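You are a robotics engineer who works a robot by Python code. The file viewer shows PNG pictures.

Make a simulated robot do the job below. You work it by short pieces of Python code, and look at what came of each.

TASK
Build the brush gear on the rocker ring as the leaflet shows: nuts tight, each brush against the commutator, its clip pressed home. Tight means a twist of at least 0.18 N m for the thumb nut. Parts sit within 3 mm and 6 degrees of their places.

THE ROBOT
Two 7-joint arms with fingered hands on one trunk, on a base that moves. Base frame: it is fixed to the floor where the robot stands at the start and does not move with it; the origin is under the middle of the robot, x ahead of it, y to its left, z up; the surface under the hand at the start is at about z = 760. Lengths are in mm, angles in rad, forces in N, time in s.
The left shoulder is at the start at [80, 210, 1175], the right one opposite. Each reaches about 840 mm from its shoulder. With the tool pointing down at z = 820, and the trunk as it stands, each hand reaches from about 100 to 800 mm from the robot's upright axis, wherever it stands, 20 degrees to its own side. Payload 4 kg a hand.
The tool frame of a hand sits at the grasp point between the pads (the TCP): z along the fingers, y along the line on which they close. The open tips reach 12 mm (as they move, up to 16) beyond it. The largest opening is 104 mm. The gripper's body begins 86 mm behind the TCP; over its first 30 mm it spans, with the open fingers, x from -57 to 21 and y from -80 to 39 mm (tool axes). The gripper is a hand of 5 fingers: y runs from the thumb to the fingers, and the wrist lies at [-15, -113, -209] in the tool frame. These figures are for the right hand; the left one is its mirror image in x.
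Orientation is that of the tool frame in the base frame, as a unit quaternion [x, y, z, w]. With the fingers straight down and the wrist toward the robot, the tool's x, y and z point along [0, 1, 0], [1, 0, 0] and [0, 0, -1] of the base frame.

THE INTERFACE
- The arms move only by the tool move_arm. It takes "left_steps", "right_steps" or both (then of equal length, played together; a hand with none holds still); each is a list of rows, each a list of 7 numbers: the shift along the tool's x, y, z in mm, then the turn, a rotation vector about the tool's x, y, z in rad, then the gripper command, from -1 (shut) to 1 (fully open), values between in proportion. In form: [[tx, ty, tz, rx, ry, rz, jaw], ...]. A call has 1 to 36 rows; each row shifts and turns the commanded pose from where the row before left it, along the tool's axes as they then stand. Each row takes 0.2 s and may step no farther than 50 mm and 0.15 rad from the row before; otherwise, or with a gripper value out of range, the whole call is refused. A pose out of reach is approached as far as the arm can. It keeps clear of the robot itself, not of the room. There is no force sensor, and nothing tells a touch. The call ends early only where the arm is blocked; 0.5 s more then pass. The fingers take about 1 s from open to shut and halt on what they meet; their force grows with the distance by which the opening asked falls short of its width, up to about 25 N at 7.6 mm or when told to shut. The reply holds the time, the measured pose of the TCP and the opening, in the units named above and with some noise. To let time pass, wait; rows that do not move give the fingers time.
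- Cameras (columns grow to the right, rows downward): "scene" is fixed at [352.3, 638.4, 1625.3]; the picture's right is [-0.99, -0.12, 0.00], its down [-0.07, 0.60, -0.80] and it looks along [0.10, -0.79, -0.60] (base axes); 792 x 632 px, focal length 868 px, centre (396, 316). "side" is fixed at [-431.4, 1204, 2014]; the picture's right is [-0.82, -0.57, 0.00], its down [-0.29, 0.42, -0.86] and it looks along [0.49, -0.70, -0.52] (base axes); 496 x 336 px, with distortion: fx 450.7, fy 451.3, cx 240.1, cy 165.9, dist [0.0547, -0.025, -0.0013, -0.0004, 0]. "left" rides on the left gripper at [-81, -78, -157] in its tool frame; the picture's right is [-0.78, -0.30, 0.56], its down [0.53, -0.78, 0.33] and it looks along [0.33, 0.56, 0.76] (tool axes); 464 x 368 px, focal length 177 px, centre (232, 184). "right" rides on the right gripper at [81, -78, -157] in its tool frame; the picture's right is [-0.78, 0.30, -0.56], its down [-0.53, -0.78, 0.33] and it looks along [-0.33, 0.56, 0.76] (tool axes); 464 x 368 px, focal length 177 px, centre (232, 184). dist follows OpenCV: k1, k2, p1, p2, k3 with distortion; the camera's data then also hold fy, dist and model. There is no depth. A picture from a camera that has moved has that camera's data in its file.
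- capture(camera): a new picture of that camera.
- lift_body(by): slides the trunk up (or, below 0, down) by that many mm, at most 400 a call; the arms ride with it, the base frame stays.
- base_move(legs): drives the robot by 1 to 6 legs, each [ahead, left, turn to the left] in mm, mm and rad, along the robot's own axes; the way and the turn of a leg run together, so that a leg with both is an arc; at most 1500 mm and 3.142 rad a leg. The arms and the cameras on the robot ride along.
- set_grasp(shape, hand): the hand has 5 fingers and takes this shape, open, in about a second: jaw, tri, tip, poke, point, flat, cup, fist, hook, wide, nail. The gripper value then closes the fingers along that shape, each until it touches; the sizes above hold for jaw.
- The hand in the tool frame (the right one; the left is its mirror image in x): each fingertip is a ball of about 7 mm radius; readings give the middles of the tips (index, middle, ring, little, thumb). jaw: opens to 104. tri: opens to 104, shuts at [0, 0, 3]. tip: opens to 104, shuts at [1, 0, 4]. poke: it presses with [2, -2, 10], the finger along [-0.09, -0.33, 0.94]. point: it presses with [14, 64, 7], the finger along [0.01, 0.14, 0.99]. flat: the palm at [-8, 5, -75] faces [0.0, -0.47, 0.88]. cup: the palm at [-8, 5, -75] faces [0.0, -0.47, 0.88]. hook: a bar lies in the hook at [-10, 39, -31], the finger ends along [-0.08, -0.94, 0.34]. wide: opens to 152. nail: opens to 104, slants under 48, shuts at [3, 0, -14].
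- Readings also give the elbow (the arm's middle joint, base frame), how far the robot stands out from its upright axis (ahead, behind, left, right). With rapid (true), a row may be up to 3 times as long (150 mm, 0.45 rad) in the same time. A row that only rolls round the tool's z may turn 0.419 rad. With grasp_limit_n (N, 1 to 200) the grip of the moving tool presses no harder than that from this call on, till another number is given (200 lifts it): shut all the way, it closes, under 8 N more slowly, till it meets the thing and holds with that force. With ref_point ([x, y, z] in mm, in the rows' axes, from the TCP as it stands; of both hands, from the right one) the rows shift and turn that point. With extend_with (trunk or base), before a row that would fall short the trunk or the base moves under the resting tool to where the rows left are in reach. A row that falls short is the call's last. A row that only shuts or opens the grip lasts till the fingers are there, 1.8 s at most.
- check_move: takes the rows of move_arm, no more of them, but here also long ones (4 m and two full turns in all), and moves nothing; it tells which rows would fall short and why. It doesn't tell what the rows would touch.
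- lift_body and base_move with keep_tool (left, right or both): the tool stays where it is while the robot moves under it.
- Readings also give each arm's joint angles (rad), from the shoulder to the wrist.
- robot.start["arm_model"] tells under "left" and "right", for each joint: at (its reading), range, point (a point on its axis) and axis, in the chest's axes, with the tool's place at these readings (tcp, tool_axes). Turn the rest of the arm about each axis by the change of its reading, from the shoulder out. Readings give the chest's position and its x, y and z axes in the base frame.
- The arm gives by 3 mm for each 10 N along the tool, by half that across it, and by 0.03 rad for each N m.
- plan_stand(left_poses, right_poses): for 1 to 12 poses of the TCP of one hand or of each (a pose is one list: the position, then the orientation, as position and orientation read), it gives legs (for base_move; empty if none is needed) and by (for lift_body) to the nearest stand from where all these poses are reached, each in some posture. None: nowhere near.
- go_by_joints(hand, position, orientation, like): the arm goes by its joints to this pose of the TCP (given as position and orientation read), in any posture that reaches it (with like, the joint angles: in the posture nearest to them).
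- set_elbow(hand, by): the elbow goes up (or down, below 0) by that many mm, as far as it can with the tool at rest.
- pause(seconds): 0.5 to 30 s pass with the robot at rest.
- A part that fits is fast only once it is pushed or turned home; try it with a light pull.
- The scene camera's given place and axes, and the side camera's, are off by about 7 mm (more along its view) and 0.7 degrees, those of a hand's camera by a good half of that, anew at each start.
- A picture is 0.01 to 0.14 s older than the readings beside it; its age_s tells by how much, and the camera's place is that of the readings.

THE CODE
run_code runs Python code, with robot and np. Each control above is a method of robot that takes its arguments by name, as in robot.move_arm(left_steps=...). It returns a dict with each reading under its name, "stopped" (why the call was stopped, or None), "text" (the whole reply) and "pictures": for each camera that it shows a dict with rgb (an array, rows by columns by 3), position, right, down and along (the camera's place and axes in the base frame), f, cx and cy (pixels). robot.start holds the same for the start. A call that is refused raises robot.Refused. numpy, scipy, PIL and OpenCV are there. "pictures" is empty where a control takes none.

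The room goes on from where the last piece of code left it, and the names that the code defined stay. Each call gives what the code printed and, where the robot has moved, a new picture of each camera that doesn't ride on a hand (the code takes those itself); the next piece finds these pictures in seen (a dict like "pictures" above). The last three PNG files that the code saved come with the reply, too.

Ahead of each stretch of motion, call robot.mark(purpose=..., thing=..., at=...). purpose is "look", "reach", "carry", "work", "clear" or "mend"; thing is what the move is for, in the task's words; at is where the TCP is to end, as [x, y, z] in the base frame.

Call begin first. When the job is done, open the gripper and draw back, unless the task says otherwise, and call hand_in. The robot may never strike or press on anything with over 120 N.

Request:
begin()

```text
The code runs in /workdir/runs/start0.
t: 0.0
left_position: [514.1, 31.3, 1064.2]
left_orientation: [0.707, 0.707, 0.0, -0.001]
left_width: 103.6
left_shape: jaw
left_fingertips: [[-6.3, 58.0, 3.5], [11.4, 58.9, 4.7], [28.7, 60.4, 0.0], [43.2, 56.7, -18.9], [0.5, -58.7, 2.1]]
left_joint angles: [-0.632, 1.012, 0.208, 1.682, -0.501, -2.012, 0.093]
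left_elbow: [275.7, 61.6, 999.0]
right_position: [433.6, -402.9, 1093.1]
right_orientation: [0.707, 0.707, 0.0, -0.001]
right_width: 103.5
right_shape: jaw
right_fingertips: [[6.1, 58.4, 3.5], [-10.8, 59.4, 4.7], [-27.7, 59.5, -0.7], [-43.2, 57.6, -19.1], [-0.1, -59.2, 1.6]]
right_joint angles: [1.11, 1.14, -0.469, 1.806, 0.997, -2.014, 0.068]
right_elbow: [192.2, -448.7, 1034.5]
trunk travel left (down, up): [-550.0, 290.0]
robot x, y, heading: [1.7, -0.5, -0.002]
stands out: [590.0, 270.0, 298.0, 520.0]
chest position: [3.2, -2.2, 1175.2]
chest axes: [[1.0, 0.0, -0.0025], [0.0, 1.0, 0.0015], [0.0025, -0.0015, 1.0]]
at 0 s; pictures: scene, side
```

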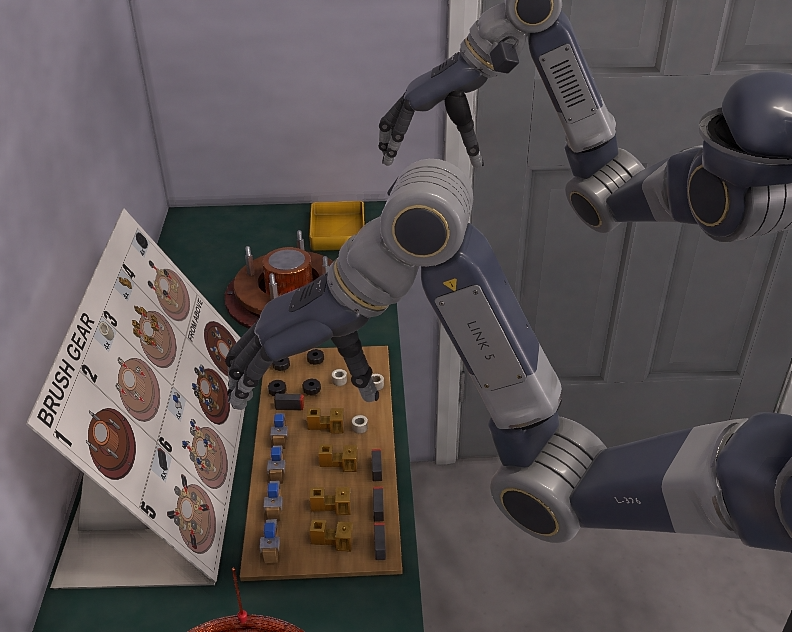

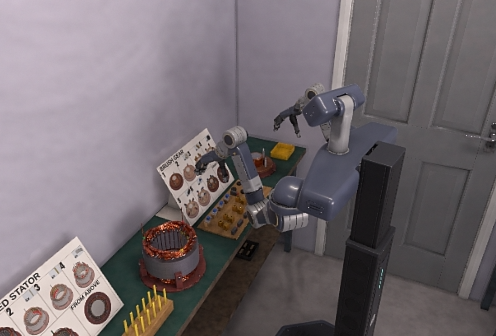

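```python
from PIL import Image
import cv2, json
print(robot.start.keys())
P={}
for c in ['scene','left','right','side']:
    r=robot.capture(camera=c); P[c]=r['pictures'][c]
    print(c,{k:v for k,v in P[c].items() if k!='rgb'})
def up(im,box=None,s=3,name='a.png'):
    a=im if box is None else im[box[1]:box[3],box[0]:box[2]]
    a=cv2.resize(a,None,fx=s,fy=s,interpolation=cv2.INTER_CUBIC)
    Image.fromarray(a).save(name)
up(P['scene']['rgb'],(20,190,420,600),3,'s.png')
up(P['left']['rgb'],None,3,'l.png')
up(P['right']['rgb'],None,3,'r.png')
print(robot.start['arm_model'])
```

```text
dict_keys(['stopped', 'text', 't', 'left_position', 'left_orientation', 'left_width', 'left_shape', 'left_fingertips', 'left_joint angles', 'left_elbow', 'right_position', 'right_orientation', 'right_width', 'right_shape', 'right_fingertips', 'right_joint angles', 'right_elbow', 'trunk travel left (down, up)', 'robot x, y, heading', 'stands out', 'chest position', 'chest axes', 'pictures', 'arm_model'])
scene {'position': array([ 352.3,  638.4, 1625.3]), 'right': array([-0.9922, -0.1249,  0.    ]), 'down': array([-0.0749,  0.5953, -0.8   ]), 'along': array([ 0.0999, -0.7938, -0.6   ]), 'f': 868.2, 'cx': 396.0, 'cy': 316.0, 'age_s': 0.036}
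left {'position': array([ 436.6,  -50.5, 1221.3]), 'right': array([-0.2971, -0.776 , -0.5564]), 'down': array([-0.7775,  0.5349, -0.3308]), 'along': array([ 0.5543,  0.3343, -0.7622]), 'f': 177.3, 'cx': 232.0, 'cy': 184.0, 'age_s': 0.041}
right {'position': array([ 355.8, -322.7, 1249. ]), 'right': array([ 0.2972, -0.7769,  0.5551]), 'down': array([-0.778 , -0.5341, -0.3308]), 'along': array([ 0.5534, -0.3335, -0.7632]), 'f': 177.3, 'cx': 232.0, 'cy': 184.0, 'age_s': 0.04}
side {'position': array([-431.4, 1204. , 2014. ]), 'right': array([-0.8223, -0.569 ,  0.    ]), 'down': array([-0.2931,  0.4236, -0.8571]), 'along': array([ 0.4877, -0.7048, -0.5152]), 'f': 450.7, 'cx': 240.1, 'cy': 165.9, 'fy': 451.3, 'dist': array([ 0.0547, -0.025 , -0.0013, -0.0004,  0.    ]), 'model': 'radial', 'age_s': 0.017}
{'left': {'at': [-0.63129, 1.01299, 0.20717, 1.68197, -0.50091, -2.01289, 0.09268], 'range': [[-1.8675, 1.8675], [-1.15192, 2.16421], [-2.56563, 2.56563], [0.03491, 2.56563], [-2.86234, 2.86234], [-2.00713, 2.00713], [-3.00197, 3.00197]], 'point': [[76.9, 211.9, 70.0], [77.1, 211.8, 0.0], [138.9, 166.7, -47.4], [272.2, 64.1, -174.7], [301.4, 66.5, -81.1], [394.8, 49.8, 99.5], [437.1, 49.7, 43.7]], 'axis': [[-0.0025, 0.0015, 1.0], [-0.5902, -0.8073, -0.0002], [-0.6862, 0.5016, 0.5268], [-0.4902, -0.854, 0.1746], [-0.458, 0.0819, -0.8852], [-0.0737, -0.9958, -0.054], [-0.6048, 0.0016, 0.7963]], 'slides': [False, False, False, False, False, False, False], 'tcp': [509.1, 34.4, -109.3], 'tool_axes': [[0.0, 1.0, -0.002], [1.0, 0.0, 0.0038], [0.0038, -0.002, -1.0]]}, 'right': {'at': [1.10985, 1.13935, -0.46897, 1.80676, 0.99711, -2.01394, 0.06807], 'range': [[-1.8675, 1.8675], [-1.15192, 2.16421], [-2.56563, 2.56563], [0.03491, 2.56563], [-2.86234, 2.86234], [-2.00713, 2.00713], [-3.00197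, 3.00197]], 'point': [[76.9, -208.1, 70.6], [77.1, -208.2, 0.6], [113.6, -281.5, -36.8], [187.3, -449.8, -140.4], [220.7, -427.4, -51.0], [314.2, -414.7, 129.9], [356.6, -414.8, 74.1]], 'axis': [[0.0025, -0.0015, -1.0], [-0.8956, -0.4448, -0.0015], [0.4051, -0.8142, -0.4159], [-0.7159, -0.5654, 0.4097], [0.4583, 0.0622, 0.8866], [0.0539, -0.9977, 0.0422], [0.6049, -0.001, -0.7963]], 'slides': [False, False, False, False, False, False, False], 'tcp': [428.5, -400.0, -78.9], 'tool_axes': [[0.0003, 1.0, -0.001], [1.0, -0.0003, 0.0039], [0.0039, -0.001, -1.0]]}}
at 0 s; pictures: s.png, l.png, r.png
```

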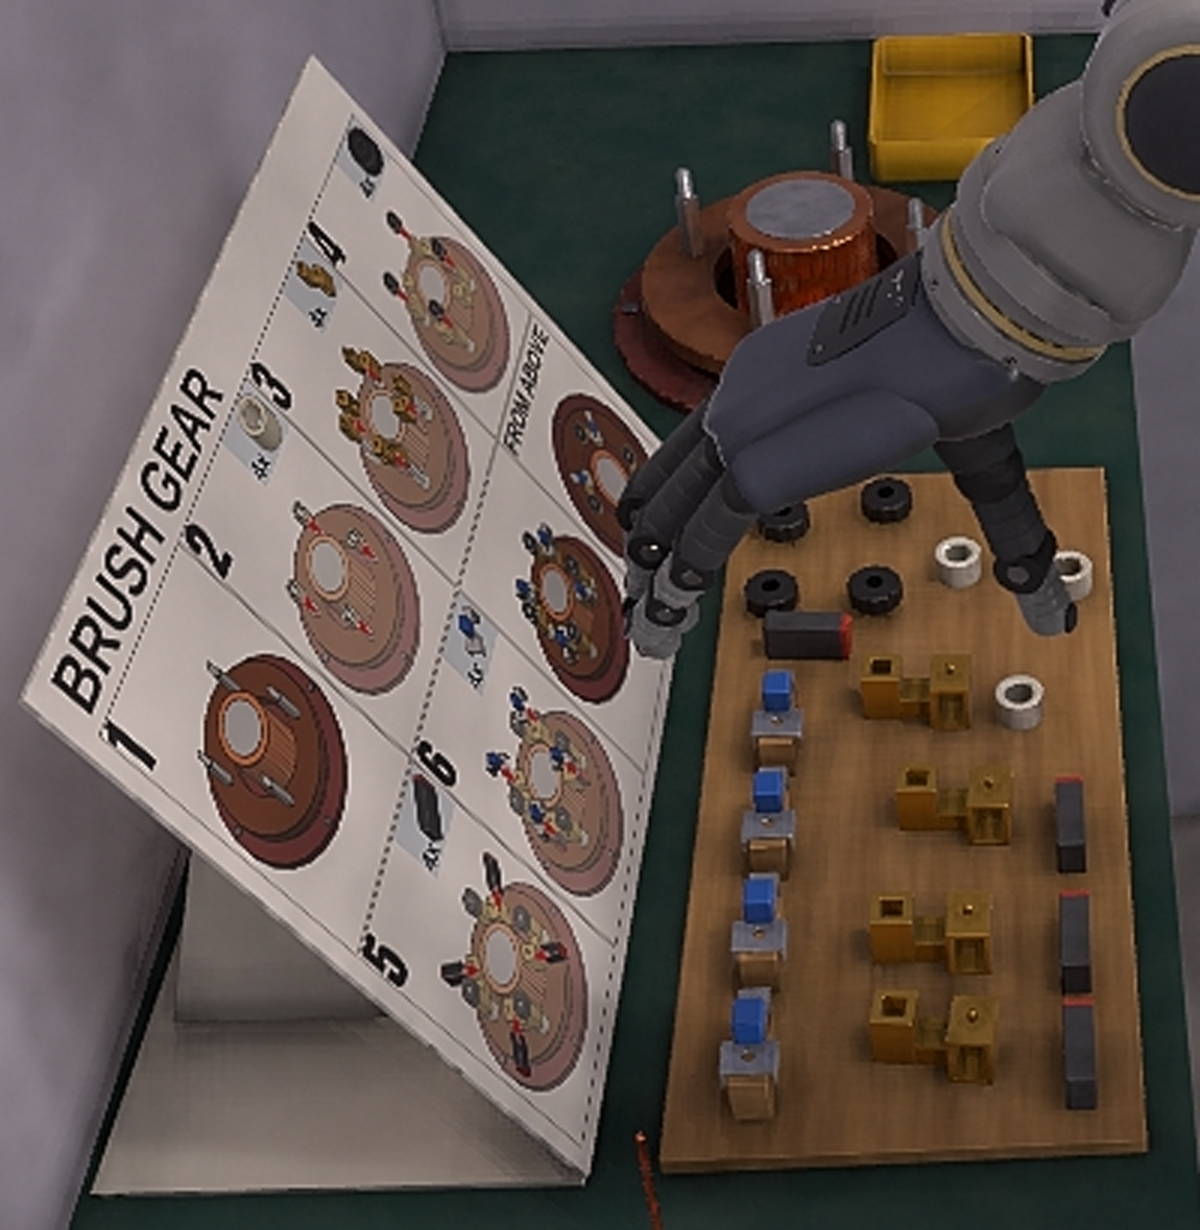

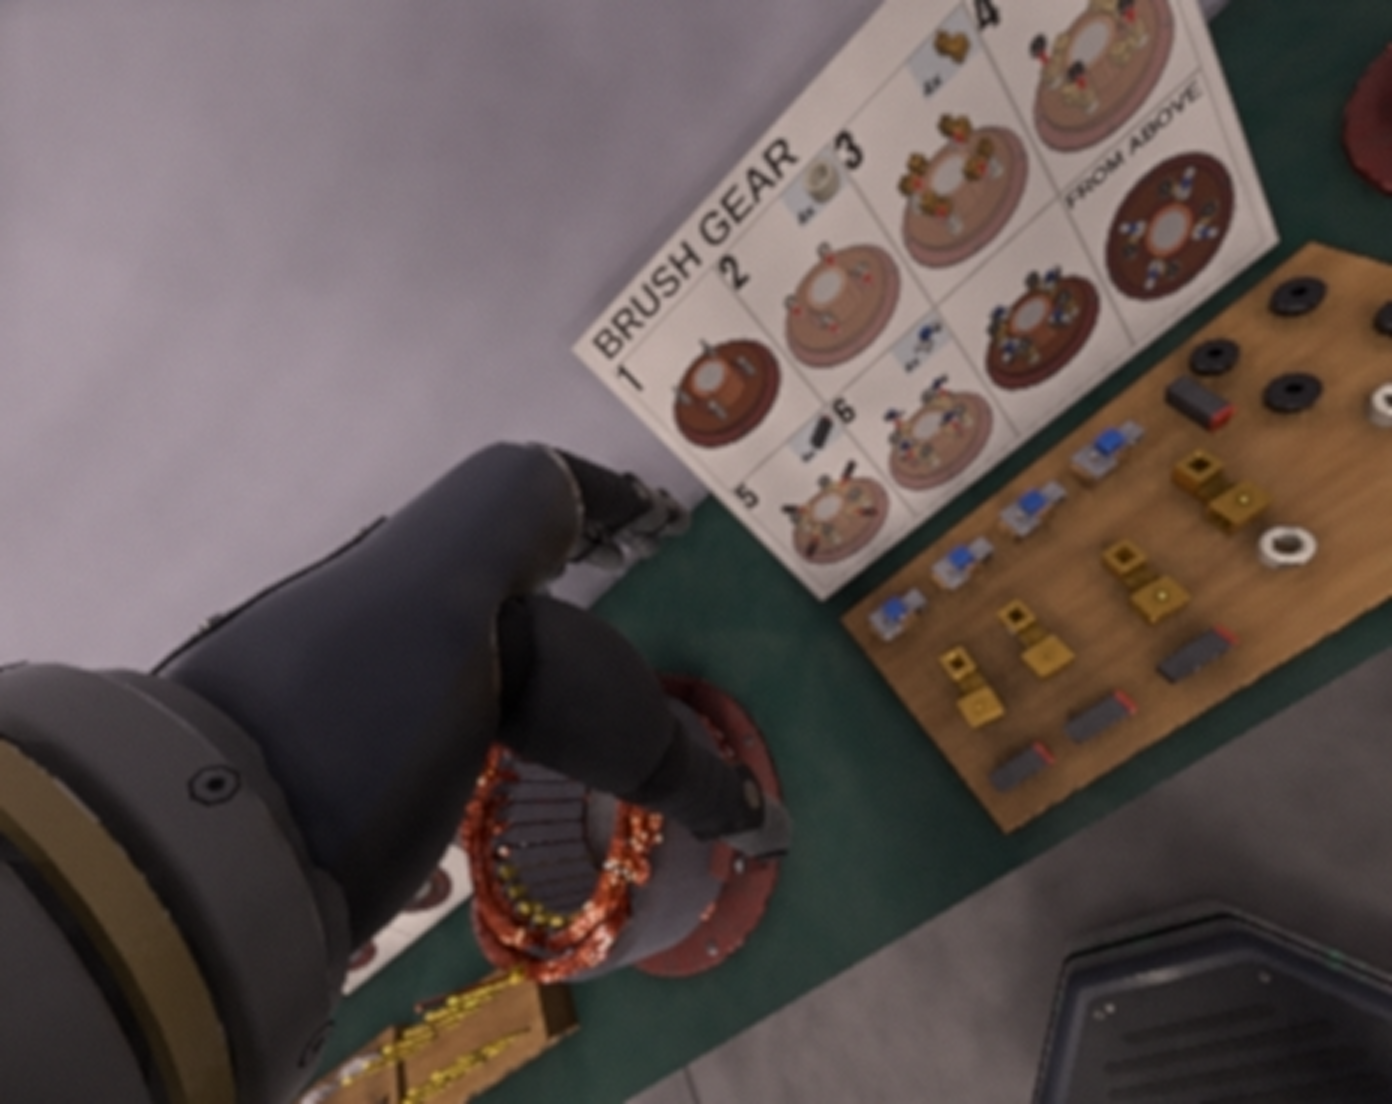

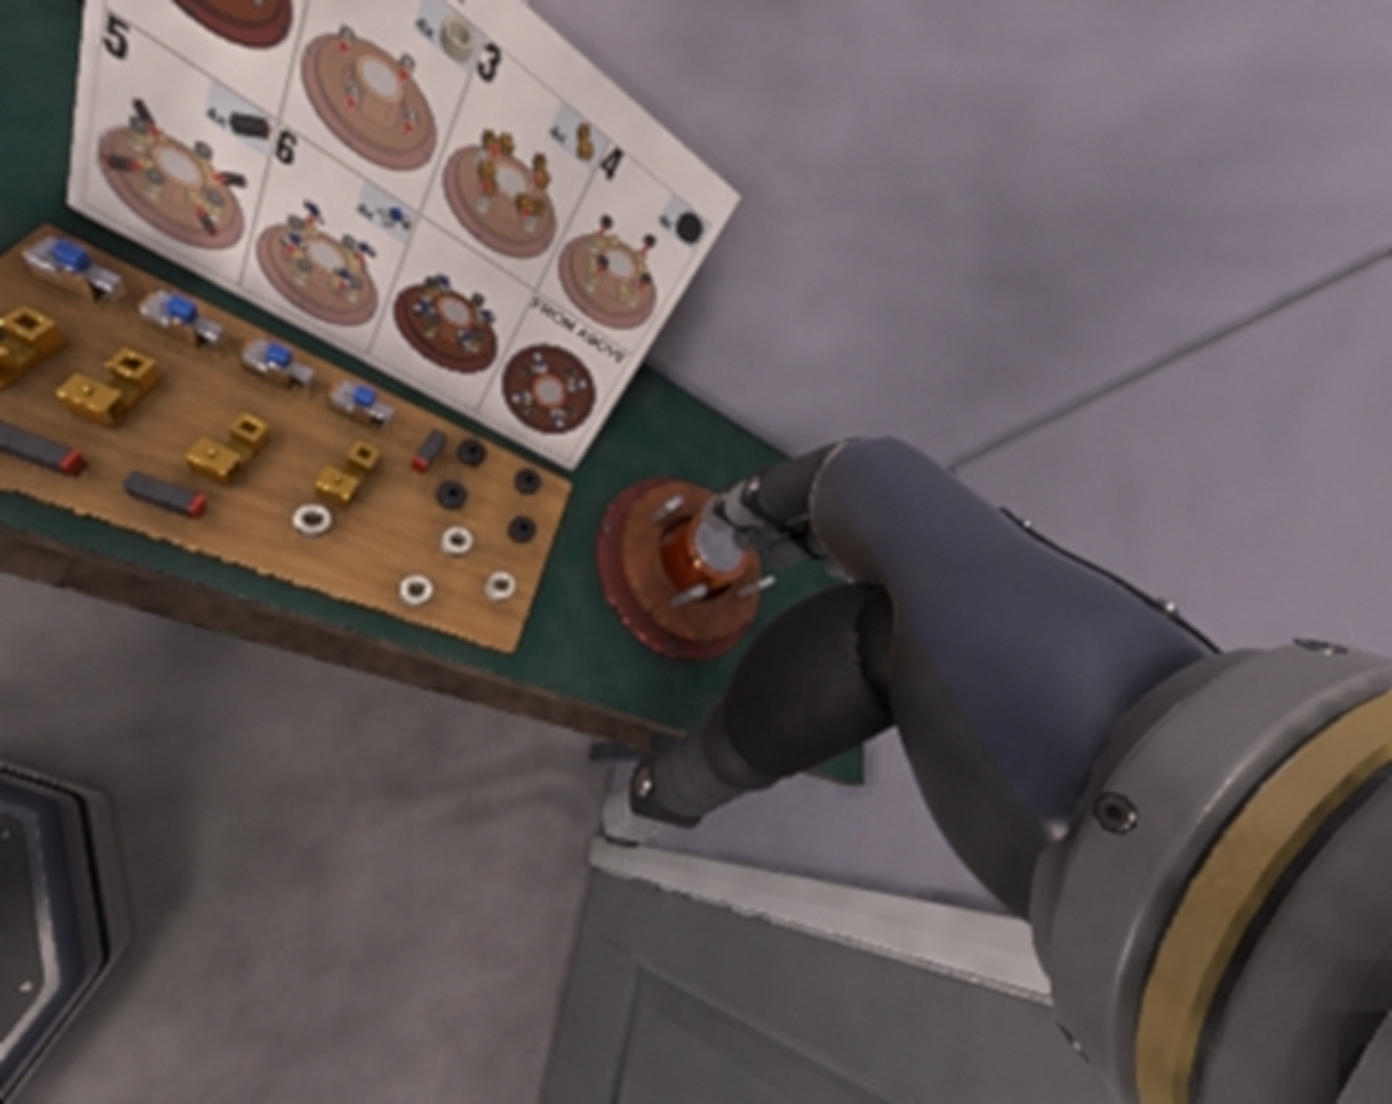

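```python
def avg(cam,n=8):
    acc=None
    for i in range(n):
        p=robot.capture(camera=cam)['pictures'][cam]
        acc=p['rgb'].astype(np.float32) if acc is None else acc+p['rgb']
    p=dict(p); p['rgb']=(acc/n).round().astype(np.uint8); p['f32']=acc/n
    return p
S0=avg('scene',10); L0=avg('left',8); R0=avg('right',8)
import pickle
pickle.dump((S0,L0,R0),open('start.pkl','wb'))
src=np.float32([[27,422],[124,208],[256,353],[216,583]])
W,H=1600,1100
dst=np.float32([[0,0],[W,0],[W,H],[0,H]])
M=cv2.getPerspectiveTransform(src,dst)
Image.fromarray(cv2.warpPerspective(S0['rgb'],M,(W,H),flags=cv2.INTER_CUBIC)).save('leaf.png')
up(S0['rgb'],(230,330,410,590),6,'s.png')
up(S0['rgb'],(210,190,380,340),8,'s2.png')
```

```text
at 0 s; pictures: leaf.png, s.png, s2.png
```

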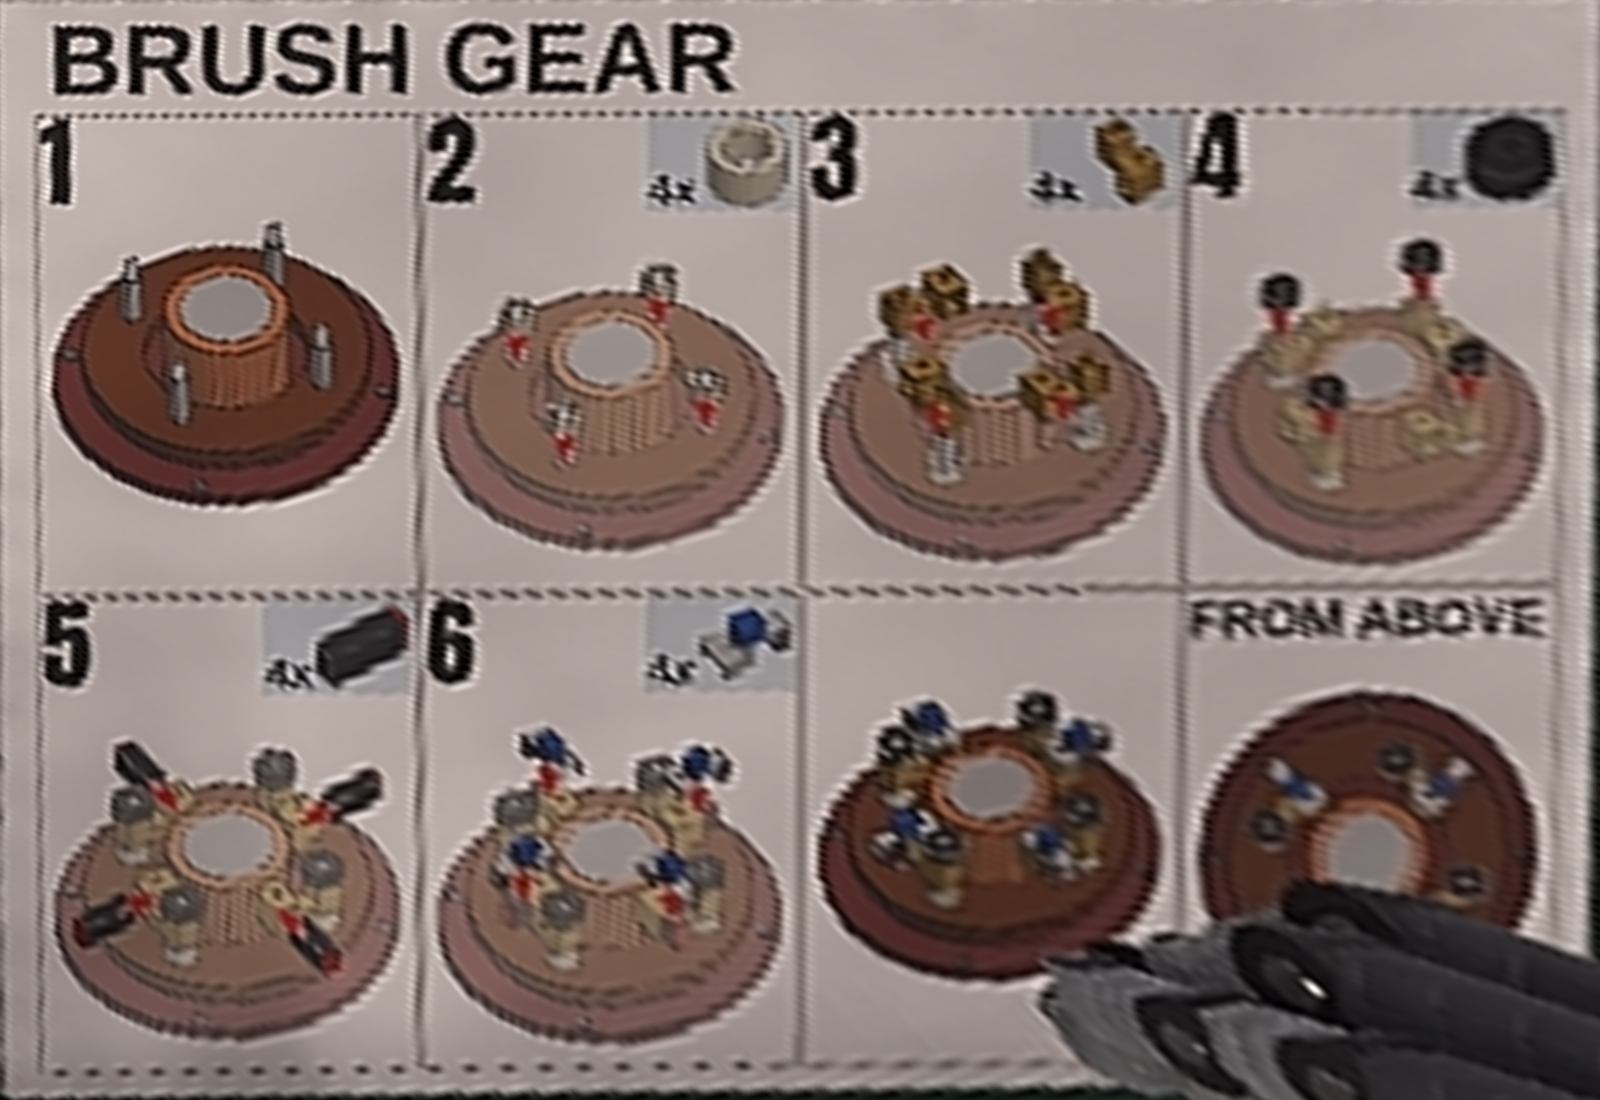

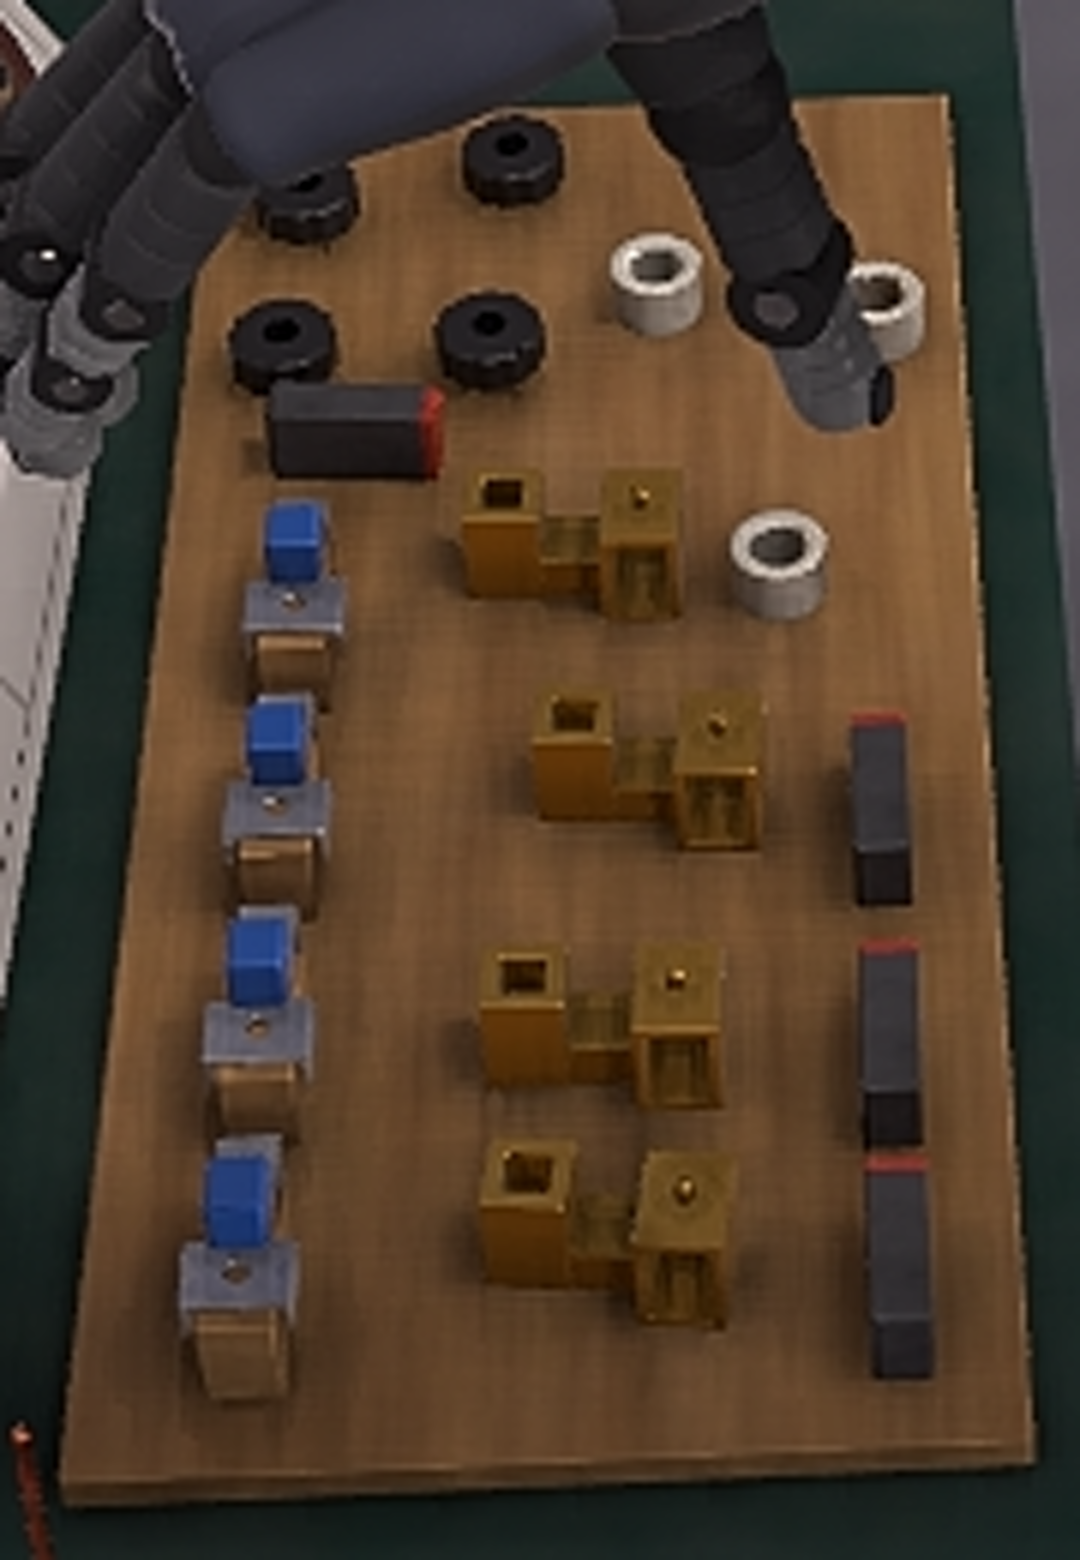

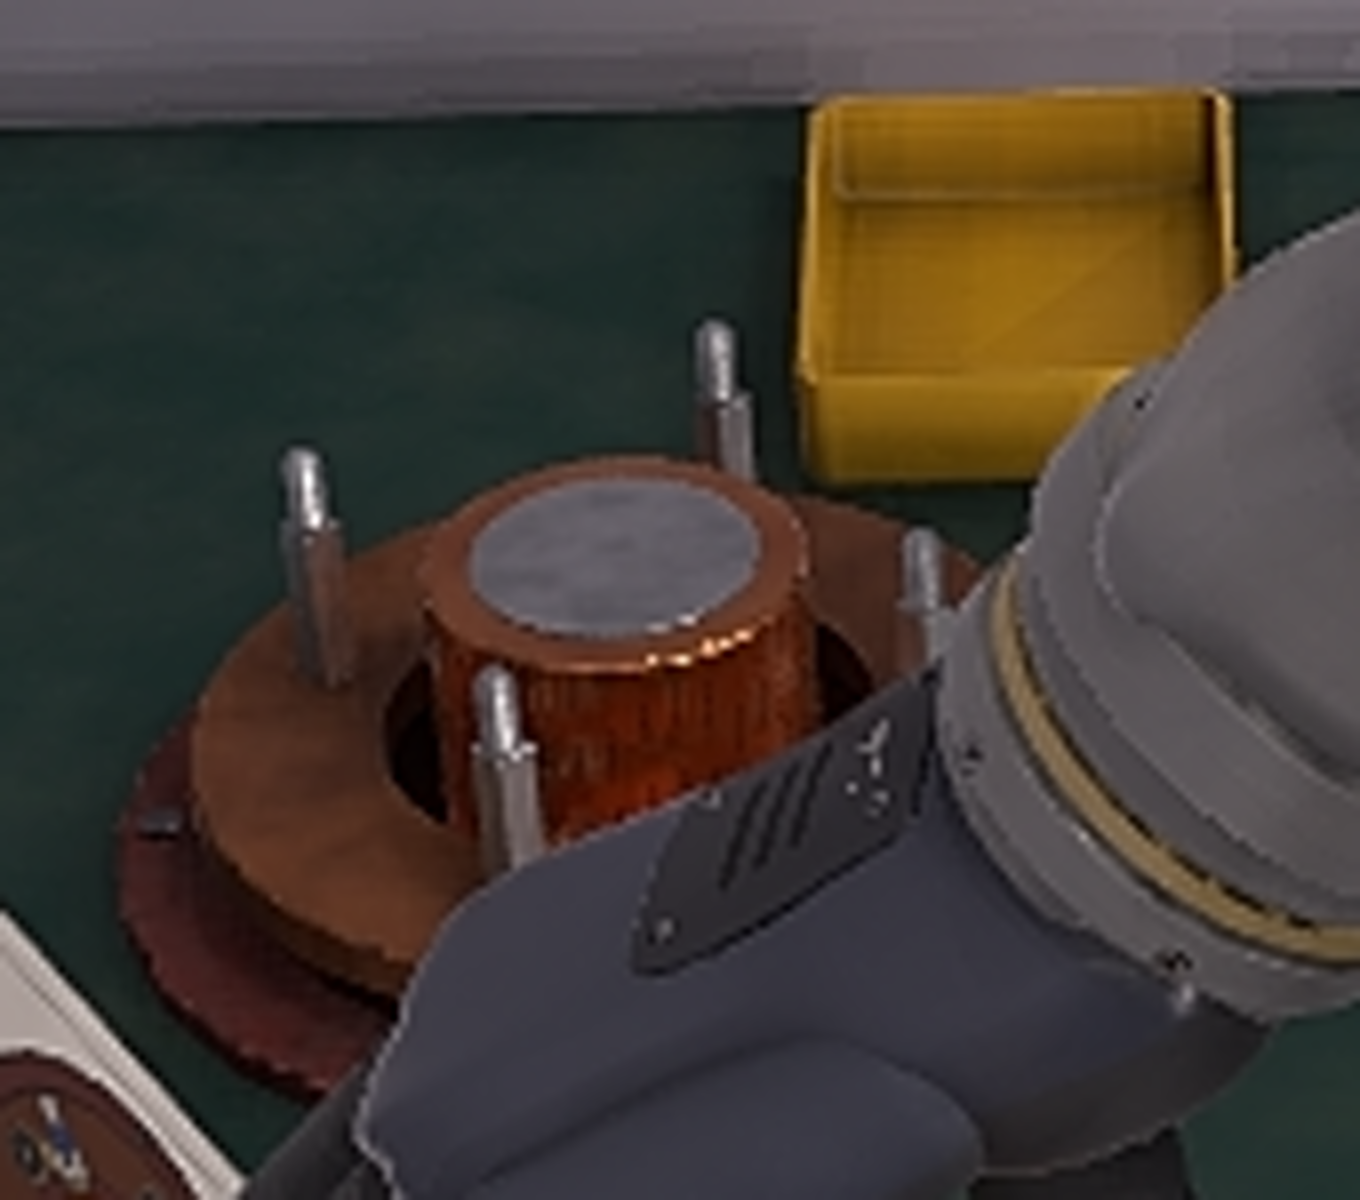

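```python
from scipy.spatial.transform import Rotation as Rot
from scipy.optimize import least_squares
np.set_printoptions(precision=2,suppress=True,linewidth=170)
def camR(p):
    R=np.stack([p['right'],p['down'],p['along']],1)
    u,s,vt=np.linalg.svd(R); return u@vt
def proj(p,X):
    X=np.asarray(X,float); c=(X-p['position'])@camR(p)
    return np.stack([p['cx']+p['f']*c[...,0]/c[...,2],p['cy']+p['f']*c[...,1]/c[...,2]],-1)
def ray(p,uv):
    d=camR(p)@np.array([(uv[0]-p['cx'])/p['f'],(uv[1]-p['cy'])/p['f'],1.]); return d/np.linalg.norm(d)
def atz(p,uv,z):
    d=ray(p,uv); return p['position']+d*(z-p['position'][2])/d[2]
def tri(obs):
    A=np.zeros((3,3));b=np.zeros(3)
    for p,uv in obs:
        d=ray(p,uv);M=np.eye(3)-np.outer(d,d);A+=M;b+=M@p['position']
    X=np.linalg.solve(A,b)
    return X,[np.round(proj(p,X)-uv,1) for p,uv in obs]
def zoom(p,box,s=8,name='z.png',pts=None,lines=None,gamma=1.0,grid=10,ret=False):
    # pixel coordinates are continuous: pixel i covers i..i+1
    im=p['rgb'] if isinstance(p,dict) else p
    x0,y0,x1,y1=[int(v) for v in box]
    M=np.float32([[s,0,(0.5-x0)*s-0.5],[0,s,(0.5-y0)*s-0.5]])
    a=cv2.warpAffine(im,M,((x1-x0)*s,(y1-y0)*s),flags=cv2.INTER_CUBIC)
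    if gamma!=1: a=(255*(a/255.)**gamma).astype(np.uint8)
    a=np.ascontiguousarray(a)
    if grid:
        for x in range((x0//grid+1)*grid,x1,grid):
            cv2.line(a,((x-x0)*s,0),((x-x0)*s,8),(255,255,0),1); cv2.putText(a,str(x),((x-x0)*s-12,20),0,0.4,(255,255,0),1)
        for y in range((y0//grid+1)*grid,y1,grid):
            cv2.line(a,(0,(y-y0)*s),(8,(y-y0)*s),(255,255,0),1); cv2.putText(a,str(y),(10,(y-y0)*s+4),0,0.4,(255,255,0),1)
    f=lambda q:(int(round(((q[0]-x0)*s-0.5)*16)),int(round(((q[1]-y0)*s-0.5)*16)))
    if lines is not None:
        for L in lines:
            for i in range(len(L)-1): cv2.line(a,f(L[i]),f(L[i+1]),(0,255,0),1,cv2.LINE_AA,4)
    if pts is not None:
        for q in pts: cv2.circle(a,f(q),40,(0,255,255),-1,cv2.LINE_AA,4)
    if ret: return a
    Image.fromarray(a).save(name)
zoom(R0,(0,60,200,230),7,'r.png',gamma=0.8)
zoom(L0,(270,70,464,290),6,'l.png',gamma=0.8)
zoom(R0,(160,100,280,230),9,'r2.png',gamma=0.8)
for nm,uv,z in [('comm',(287,259),850),('b1',(240,576),770),('b2',(402,570),770),('b3',(388,346),770),('tabedge',(420,620),760),('tabedge2',(399,330),760),('far',(168,207),760),('leafbot1',(216,583),760)]:
    print(nm,atz(S0,uv,z))
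```

```text
comm [ 677.16 -518.84  850.  ]
b1 [612.84  34.24 770.  ]
b2 [425.25   2.12 770.  ]
b3 [ 497.38 -413.69  770.  ]
tabedge [397.77  59.54 760.  ]
tabedge2 [ 486.81 -469.31  760.  ]
far [ 992.98 -809.18  760.  ]
leafbot1 [641.31  40.28 760.  ]
at 0 s; pictures: r.png, l.png, r2.png
```

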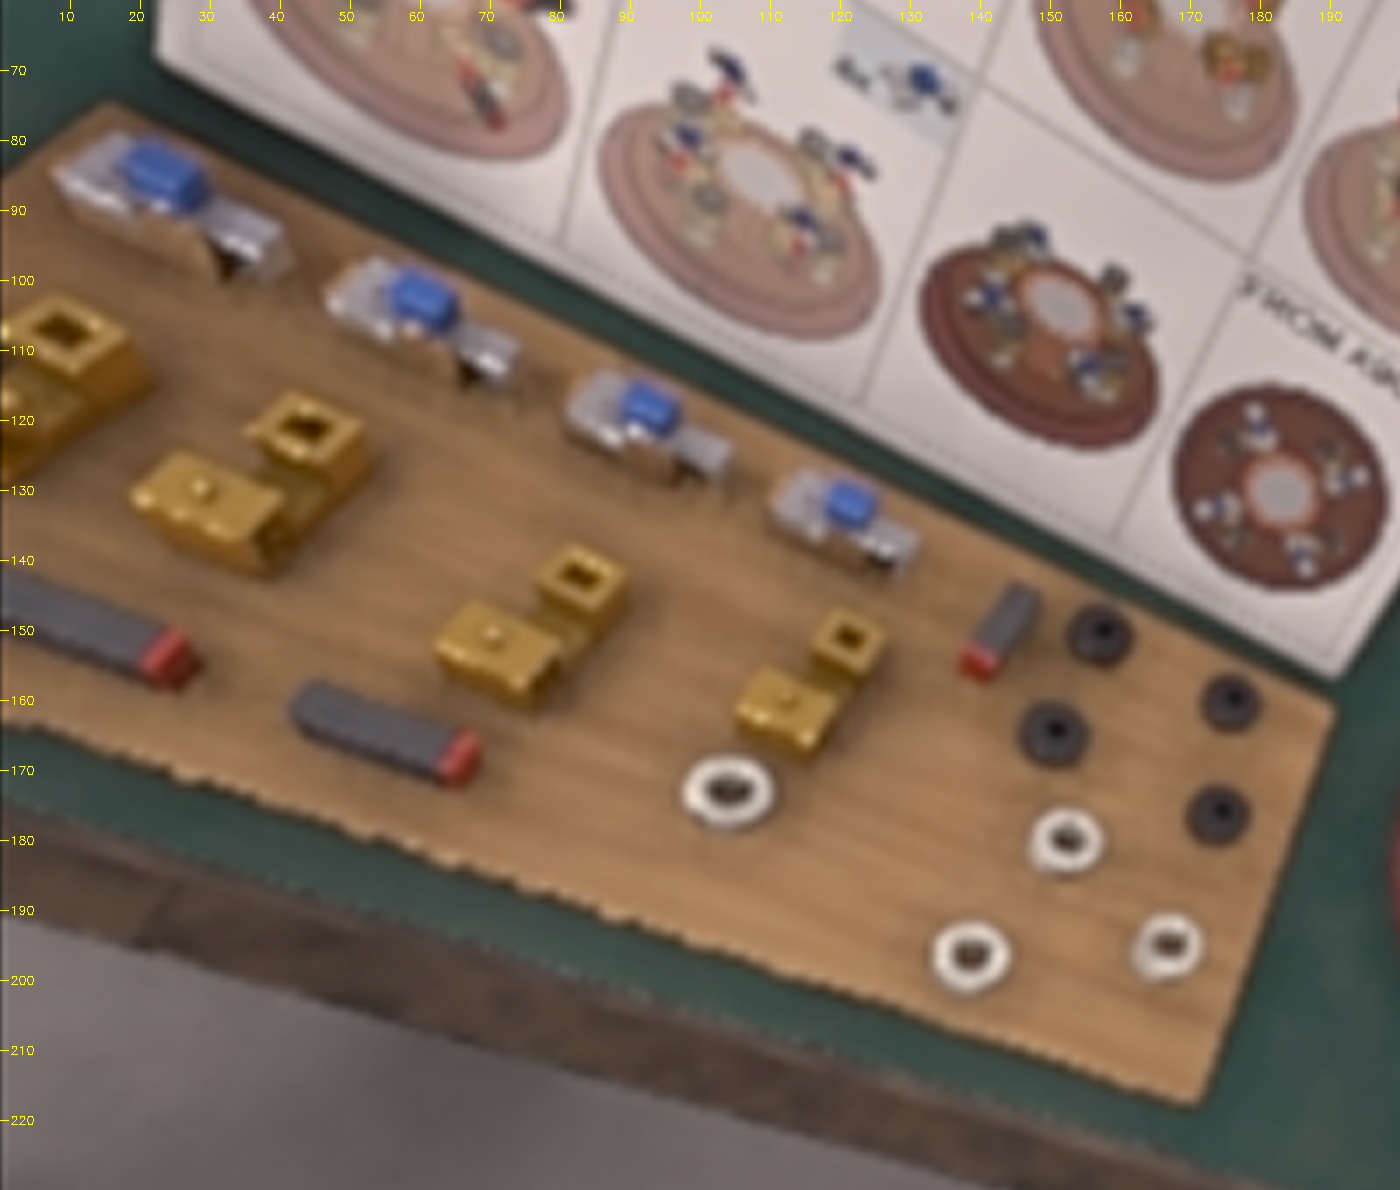

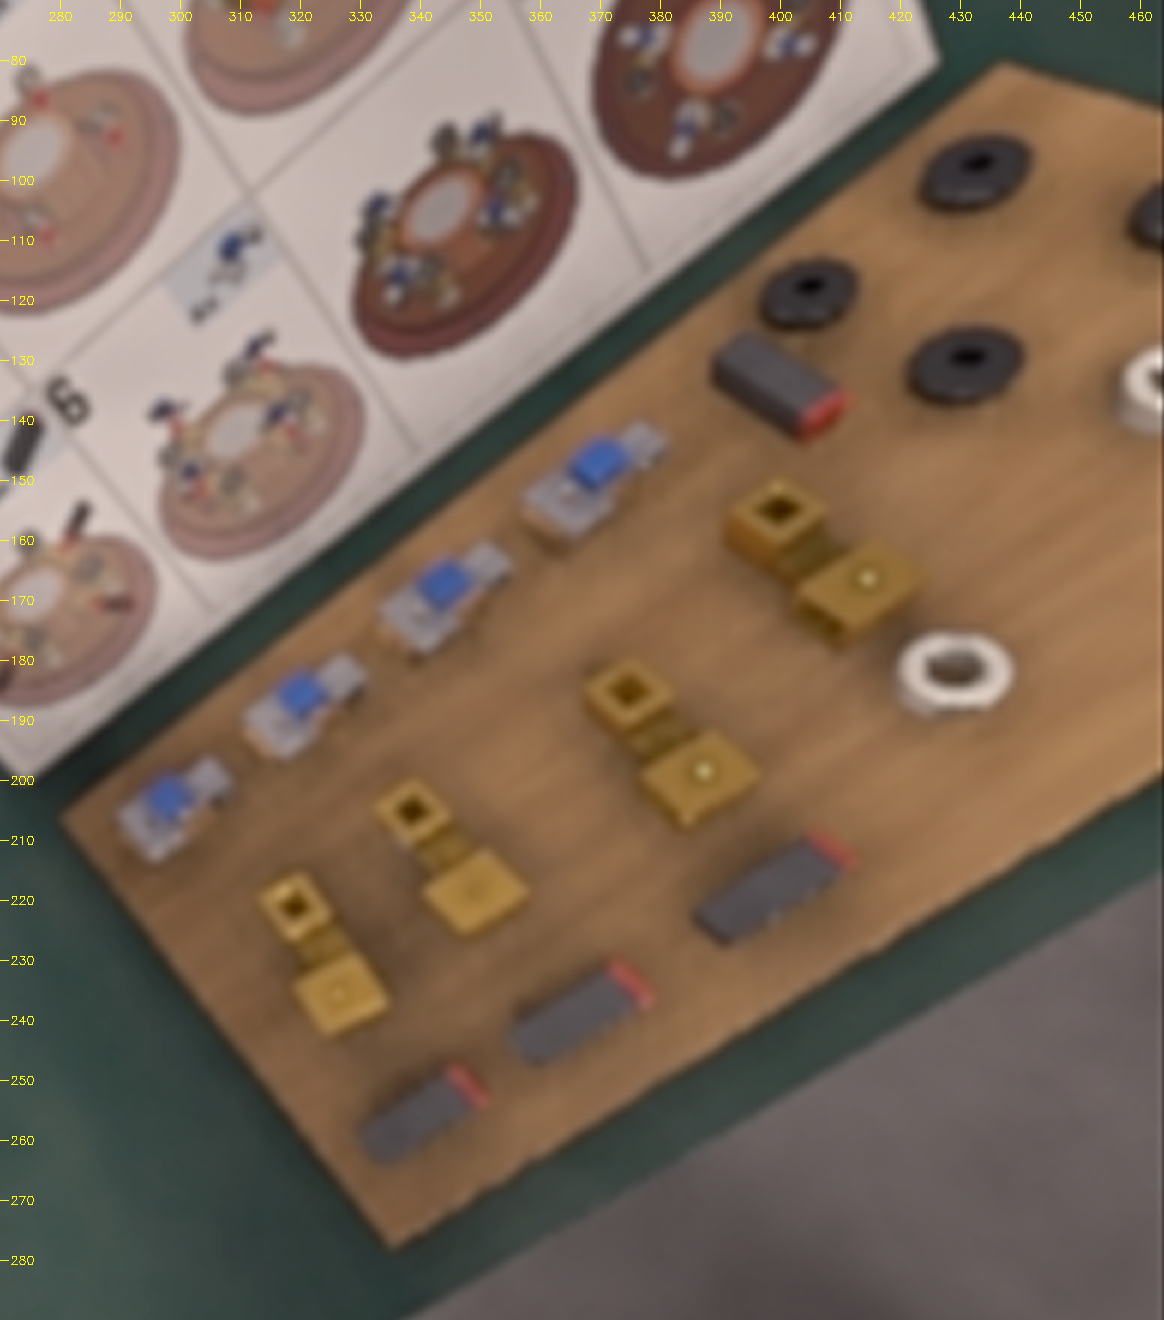

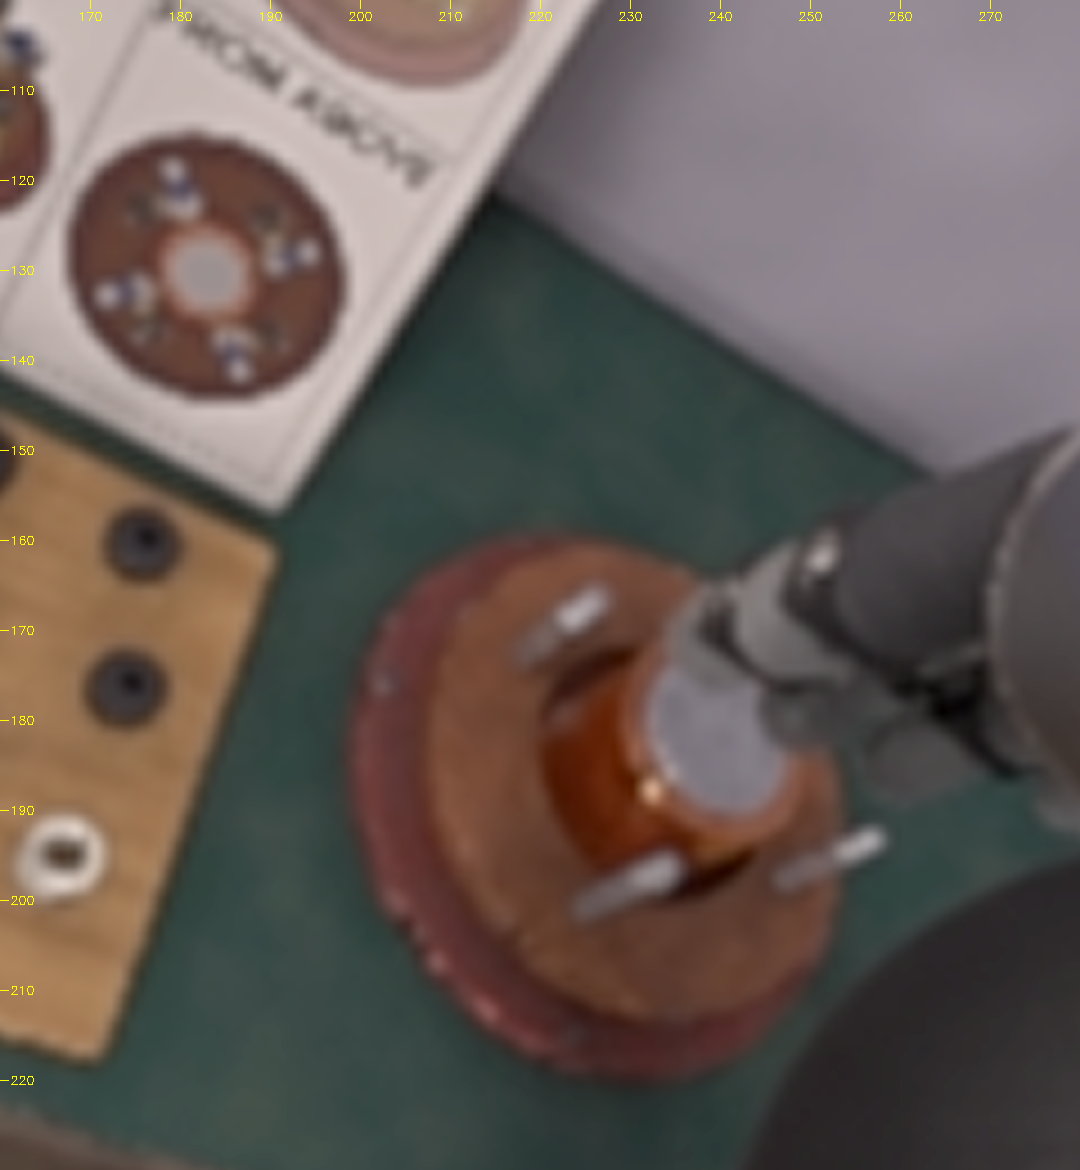

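```python
sc=lambda x,y:np.array([230+x/6,330+y/6]); lc=lambda x,y:np.array([270+x/6,70+y/6]); rc=lambda x,y:np.array([x/7,60+y/7])
sc2=lambda x,y:np.array([210+x/8,190+y/8]); rc2=lambda x,y:np.array([160+x/9,100+y/9])
OB={
'H1':dict(S=sc(527,1172),L=lc(295,906),R=rc(62,331)),
'H2':dict(S=sc(523,975),L=lc(411,810),R=rc(309,427)),
'H3':dict(S=sc(573,713),L=lc(628,690),R=rc(582,577)),
'H4':dict(S=sc(503,492),L=lc(779,509),R=rc(849,638)),
'P1':dict(S=sc(684,1187),L=lc(339,993)),
'P2':dict(S=sc(676,977),R=rc(204,488)),
'P3':dict(S=sc(717,724),L=lc(704,771),R=rc(492,635)),
'P4':dict(S=sc(639,494),L=lc(868,578),R=rc(789,698)),
'S1':dict(S=sc(778,545),L=lc(957,668),R=rc(729,790)),
'S2':dict(S=sc(656,265),R=rc(1066,838)),
'S3':dict(S=sc(880,291),R=rc(971,955)),
'N1':dict(S=sc(282,330),L=lc(810,286),R=rc(1104,630)),
'N2':dict(S=sc(490,321),L=lc(968,357),R=rc(1056,729)),
'N3':dict(L=lc(979,163),R=rc(1235,698)),
'N4':dict(S=sc(512,143),R=rc(1222,810)),
'B1':dict(S=sc(60,1482),L=lc(60,820),R=rc(108,100)),
'B2':dict(S=sc(1035,1440),L=lc(392,1250)),
'B3':dict(S=sc(947,96),R=rc(1198,1105)),
'B4':dict(L=lc(1003,62),R=rc(1337,711)),
'TD':dict(S=sc2(495,680),R=rc2(598,597)),
'TC':dict(S=sc2(921,540),R=rc2(670,867)),
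'TB':dict(S=sc2(714,332),R=rc2(875,838)),
}
C0=dict(S=S0,L=L0,R=R0)
for k,o in OB.items():
    X,e=tri([(C0[c],uv) for c,uv in o.items()]); print(k,X,e)
def adj(p,d):
    q=dict(p); R=camR(p)@Rot.from_rotvec(d[3:]).as_matrix()
    q['position']=p['position']+camR(p)@d[:3]; q['right'],q['down'],q['along']=R.T; return q
keys=list(OB)
def res(x):
    C={c:adj(C0[c],x[6*i:6*i+6]) for i,c in enumerate('SLR')}
    r=[]
    for j,k in enumerate(keys):
        X=x[18+3*j:21+3*j]
        for c,uv in OB[k].items(): r+=list((proj(C[c],X)-uv)/0.35)
    r+=list(x[0:3]/[4,4,7])+list(x[3:6]/0.007)
    for i in (1,2): r+=list(x[6*i:6*i+3]/2.5)+list(x[6*i+3:6*i+6]/0.005)
    return np.array(r)
x0=np.concatenate([np.zeros(18)]+[tri([(C0[c],uv) for c,uv in OB[k].items()])[0] for k in keys])
s=least_squares(res,x0,x_scale='jac'); print(s.cost,len(s.fun))
for i in range(3): print(s.x[6*i:6*i+3],s.x[6*i+3:6*i+6]*57.3)
X0={k:s.x[18+3*j:21+3*j] for j,k in enumerate(keys)}
for k in keys: print(k,X0[k])
C1={c:adj(C0[c],s.x[6*i:6*i+6]) for i,c in enumerate('SLR')}
print(atz(C1['S'],sc2(302,459),X0['TD'][2]))
```

```text
H1 [530.38 -25.81 801.42] [array([-0.1, -0.2]), array([-0.2, -0.1]), array([-0.2,  0.2])]
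H2 [541.71 -76.11 801.51] [array([-0.5, -0.1]), array([ 0.1, -0.2]), array([-0.5,  0.2])]
H3 [ 544.48 -150.23  802.22] [array([0.2, 0.3]), array([ 0.1, -0.3]), array([-0.1, -0.1])]
H4 [ 573.17 -216.12  803.42] [array([0.4, 0.2]), array([-0.2, -0.4]), array([-0.1,  0. ])]
P1 [497.9  -23.06 804.77] [array([-0., -0.]), array([0., 0.])]
P2 [509.59 -76.66 805.02] [array([-0.6, -0.2]), array([-0.4,  0.3])]
P3 [ 512.34 -148.4   805.74] [array([ 0.1, -0.2]), array([-0.5, -0.2]), array([-0.2,  0.3])]
P4 [ 541.53 -216.14  806.56] [array([0.3, 0.2]), array([-0.2, -0.7]), array([-0.3,  0.2])]
S1 [ 510.44 -218.5   792.23] [array([0.1, 0.1]), array([-0.1, -0.4]), array([-0.2,  0.1])]
S2 [ 554.89 -309.78  794.03] [array([0.3, 0.1]), array([ 0.1, -0.1])]
S3 [ 499.85 -306.76  794.63] [array([-0.2, -0.1]), array([-0.1,  0.1])]
N1 [ 639.5  -276.73  792.14] [array([0.9, 0.4]), array([-0.5, -0.3]), array([ 0.2, -0. ])]
N2 [ 590.43 -284.64  793.45] [array([0.7, 0.4]), array([-0.2, -0.5]), array([ 0., -0.])]
N3 [ 644.62 -331.23  793.82] [array([-0.1, -0.2]), array([-0.1,  0.1])]
N4 [ 598.63 -350.78  794.36] [array([0.5, 0.3]), array([ 0.2, -0.2])]
B1 [611.63  39.27 775.7 ] [array([-0.7, -0.3]), array([-0. , -0.1]), array([-0.5,  0.3])]
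B2 [424.59   7.96 777.84] [array([-0.5,  0. ]), array([0.2, 0.3])]
B3 [ 495.58 -400.53  780.57] [array([0.2, 0.1]), array([ 0.1, -0.1])]
B4 [ 679.33 -370.61  778.11] [array([0.1, 0.1]), array([ 0.1, -0.1])]
TD [ 685.37 -458.32  856.35] [array([1.1, 1.2]), array([ 0.6, -0.5])]
TC [ 611.01 -515.2   858.64] [array([1.1, 1. ]), array([ 0.6, -0.6])]
TB [ 669.11 -587.58  858.51] [array([1.2, 1.5]), array([ 0.8, -0.6])]
6.709383802126472 126
[-0.98 -0.39  3.3 ] [-0.27  0.02  0.25]
[-0.35  0.32  1.89] [-0.09 -0.08 -0.08]
[ 0.97  0.92 -1.64] [-0.01  0.05 -0.13]
H1 [531.38 -23.89 797.77]
H2 [542.76 -74.67 797.23]
H3 [ 545.97 -149.21  797.41]
H4 [ 574.99 -215.81  797.85]
P1 [499.3  -21.39 800.95]
P2 [510.31 -75.07 800.58]
P3 [ 513.54 -147.48  800.35]
P4 [ 543.15 -215.97  800.65]
S1 [ 511.9  -218.41  785.91]
S2 [ 556.62 -310.82  786.63]
S3 [ 501.04 -307.89  786.61]
N1 [ 642.04 -277.18  786.17]
N2 [ 592.7  -285.23  787.04]
N3 [ 648.5  -332.66  786.97]
N4 [ 600.73 -352.42  786.85]
B1 [612.59  40.99 772.47]
B2 [425.8    9.74 773.85]
B3 [ 497.17 -403.87  770.47]
B4 [ 684.22 -372.79  770.82]
TD [ 688.06 -461.11  849.9 ]
TC [ 614.08 -520.39  849.86]
TB [ 672.39 -593.27  850.42]
[ 746.65 -535.37  849.9 ]
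at 0 s; pictures: none, as the robot has not moved
```

```python
AM=robot.start['arm_model']
def fk(hand,q,full=False):
    m=AM[hand]; T=np.eye(4); pts=[];axs=[]
    for i in range(7):
        a=np.array(m['axis'][i]);a=a/np.linalg.norm(a);p=np.array(m['point'][i])
        pts.append(T[:3,:3]@p+T[:3,3]);axs.append(T[:3,:3]@a)
        R=Rot.from_rotvec(a*(q[i]-m['at'][i])).as_matrix(); A=np.eye(4);A[:3,:3]=R;A[:3,3]=p-R@p; T=T@A
    Rt=np.array(m['tool_axes']).T; u,s_,vt=np.linalg.svd(Rt);Rt=u@vt
    P=T[:3,:3]@np.array(m['tcp'])+T[:3,3]; R=T[:3,:3]@Rt
    return (P,R,np.array(pts),np.array(axs)) if full else (P,R)
for h in ('left','right'):
    P,R,pts,axs=fk(h,AM[h]['at'],True); print(pts, np.linalg.norm(pts[3]-pts[1]),np.linalg.norm(pts[5]-pts[3]))
zoom(C1['R'],(0,150,300,368),4,'r.png',gamma=0.6,grid=20)
zoom(C1['L'],(200,180,464,368),4,'l.png',gamma=0.6,grid=20)
SD=avg('side',6)
zoom(SD,(120,100,440,336),4,'sd.png',gamma=0.6,grid=20)
# reading noise
rs=[robot.capture(camera='right') for i in range(8)]
print(rs[0].keys()); print(rs[0]['text'])
print(np.array([r['pictures']['right']['position'] for r in rs]))
```

```text
[[  76.9  211.9   70. ]
 [  77.1  211.8    0. ]
 [ 138.9  166.7  -47.4]
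 [ 272.2   64.1 -174.7]
 [ 301.4   66.5  -81.1]
 [ 394.8   49.8   99.5]
 [ 437.1   49.7   43.7]] 300.6649131508364 300.7006651139967
[[  76.9 -208.1   70.6]
 [  77.1 -208.2    0.6]
 [ 113.6 -281.5  -36.8]
 [ 187.3 -449.8 -140.4]
 [ 220.7 -427.4  -51. ]
 [ 314.2 -414.7  129.9]
 [ 356.6 -414.8   74.1]] 300.658610387263 300.6621193299881
dict_keys(['stopped', 'text', 'taken', 'pictures'])
taken
[[ 355.8 -322.7 1249. ]
 [ 355.8 -322.7 1249. ]
 [ 355.8 -322.7 1249. ]
 [ 355.8 -322.7 1249. ]
 [ 355.8 -322.7 1249. ]
 [ 355.8 -322.7 1249. ]
 [ 355.8 -322.7 1249. ]
 [ 355.8 -322.7 1249. ]]
at 0 s; pictures: r.png, l.png, sd.png
```

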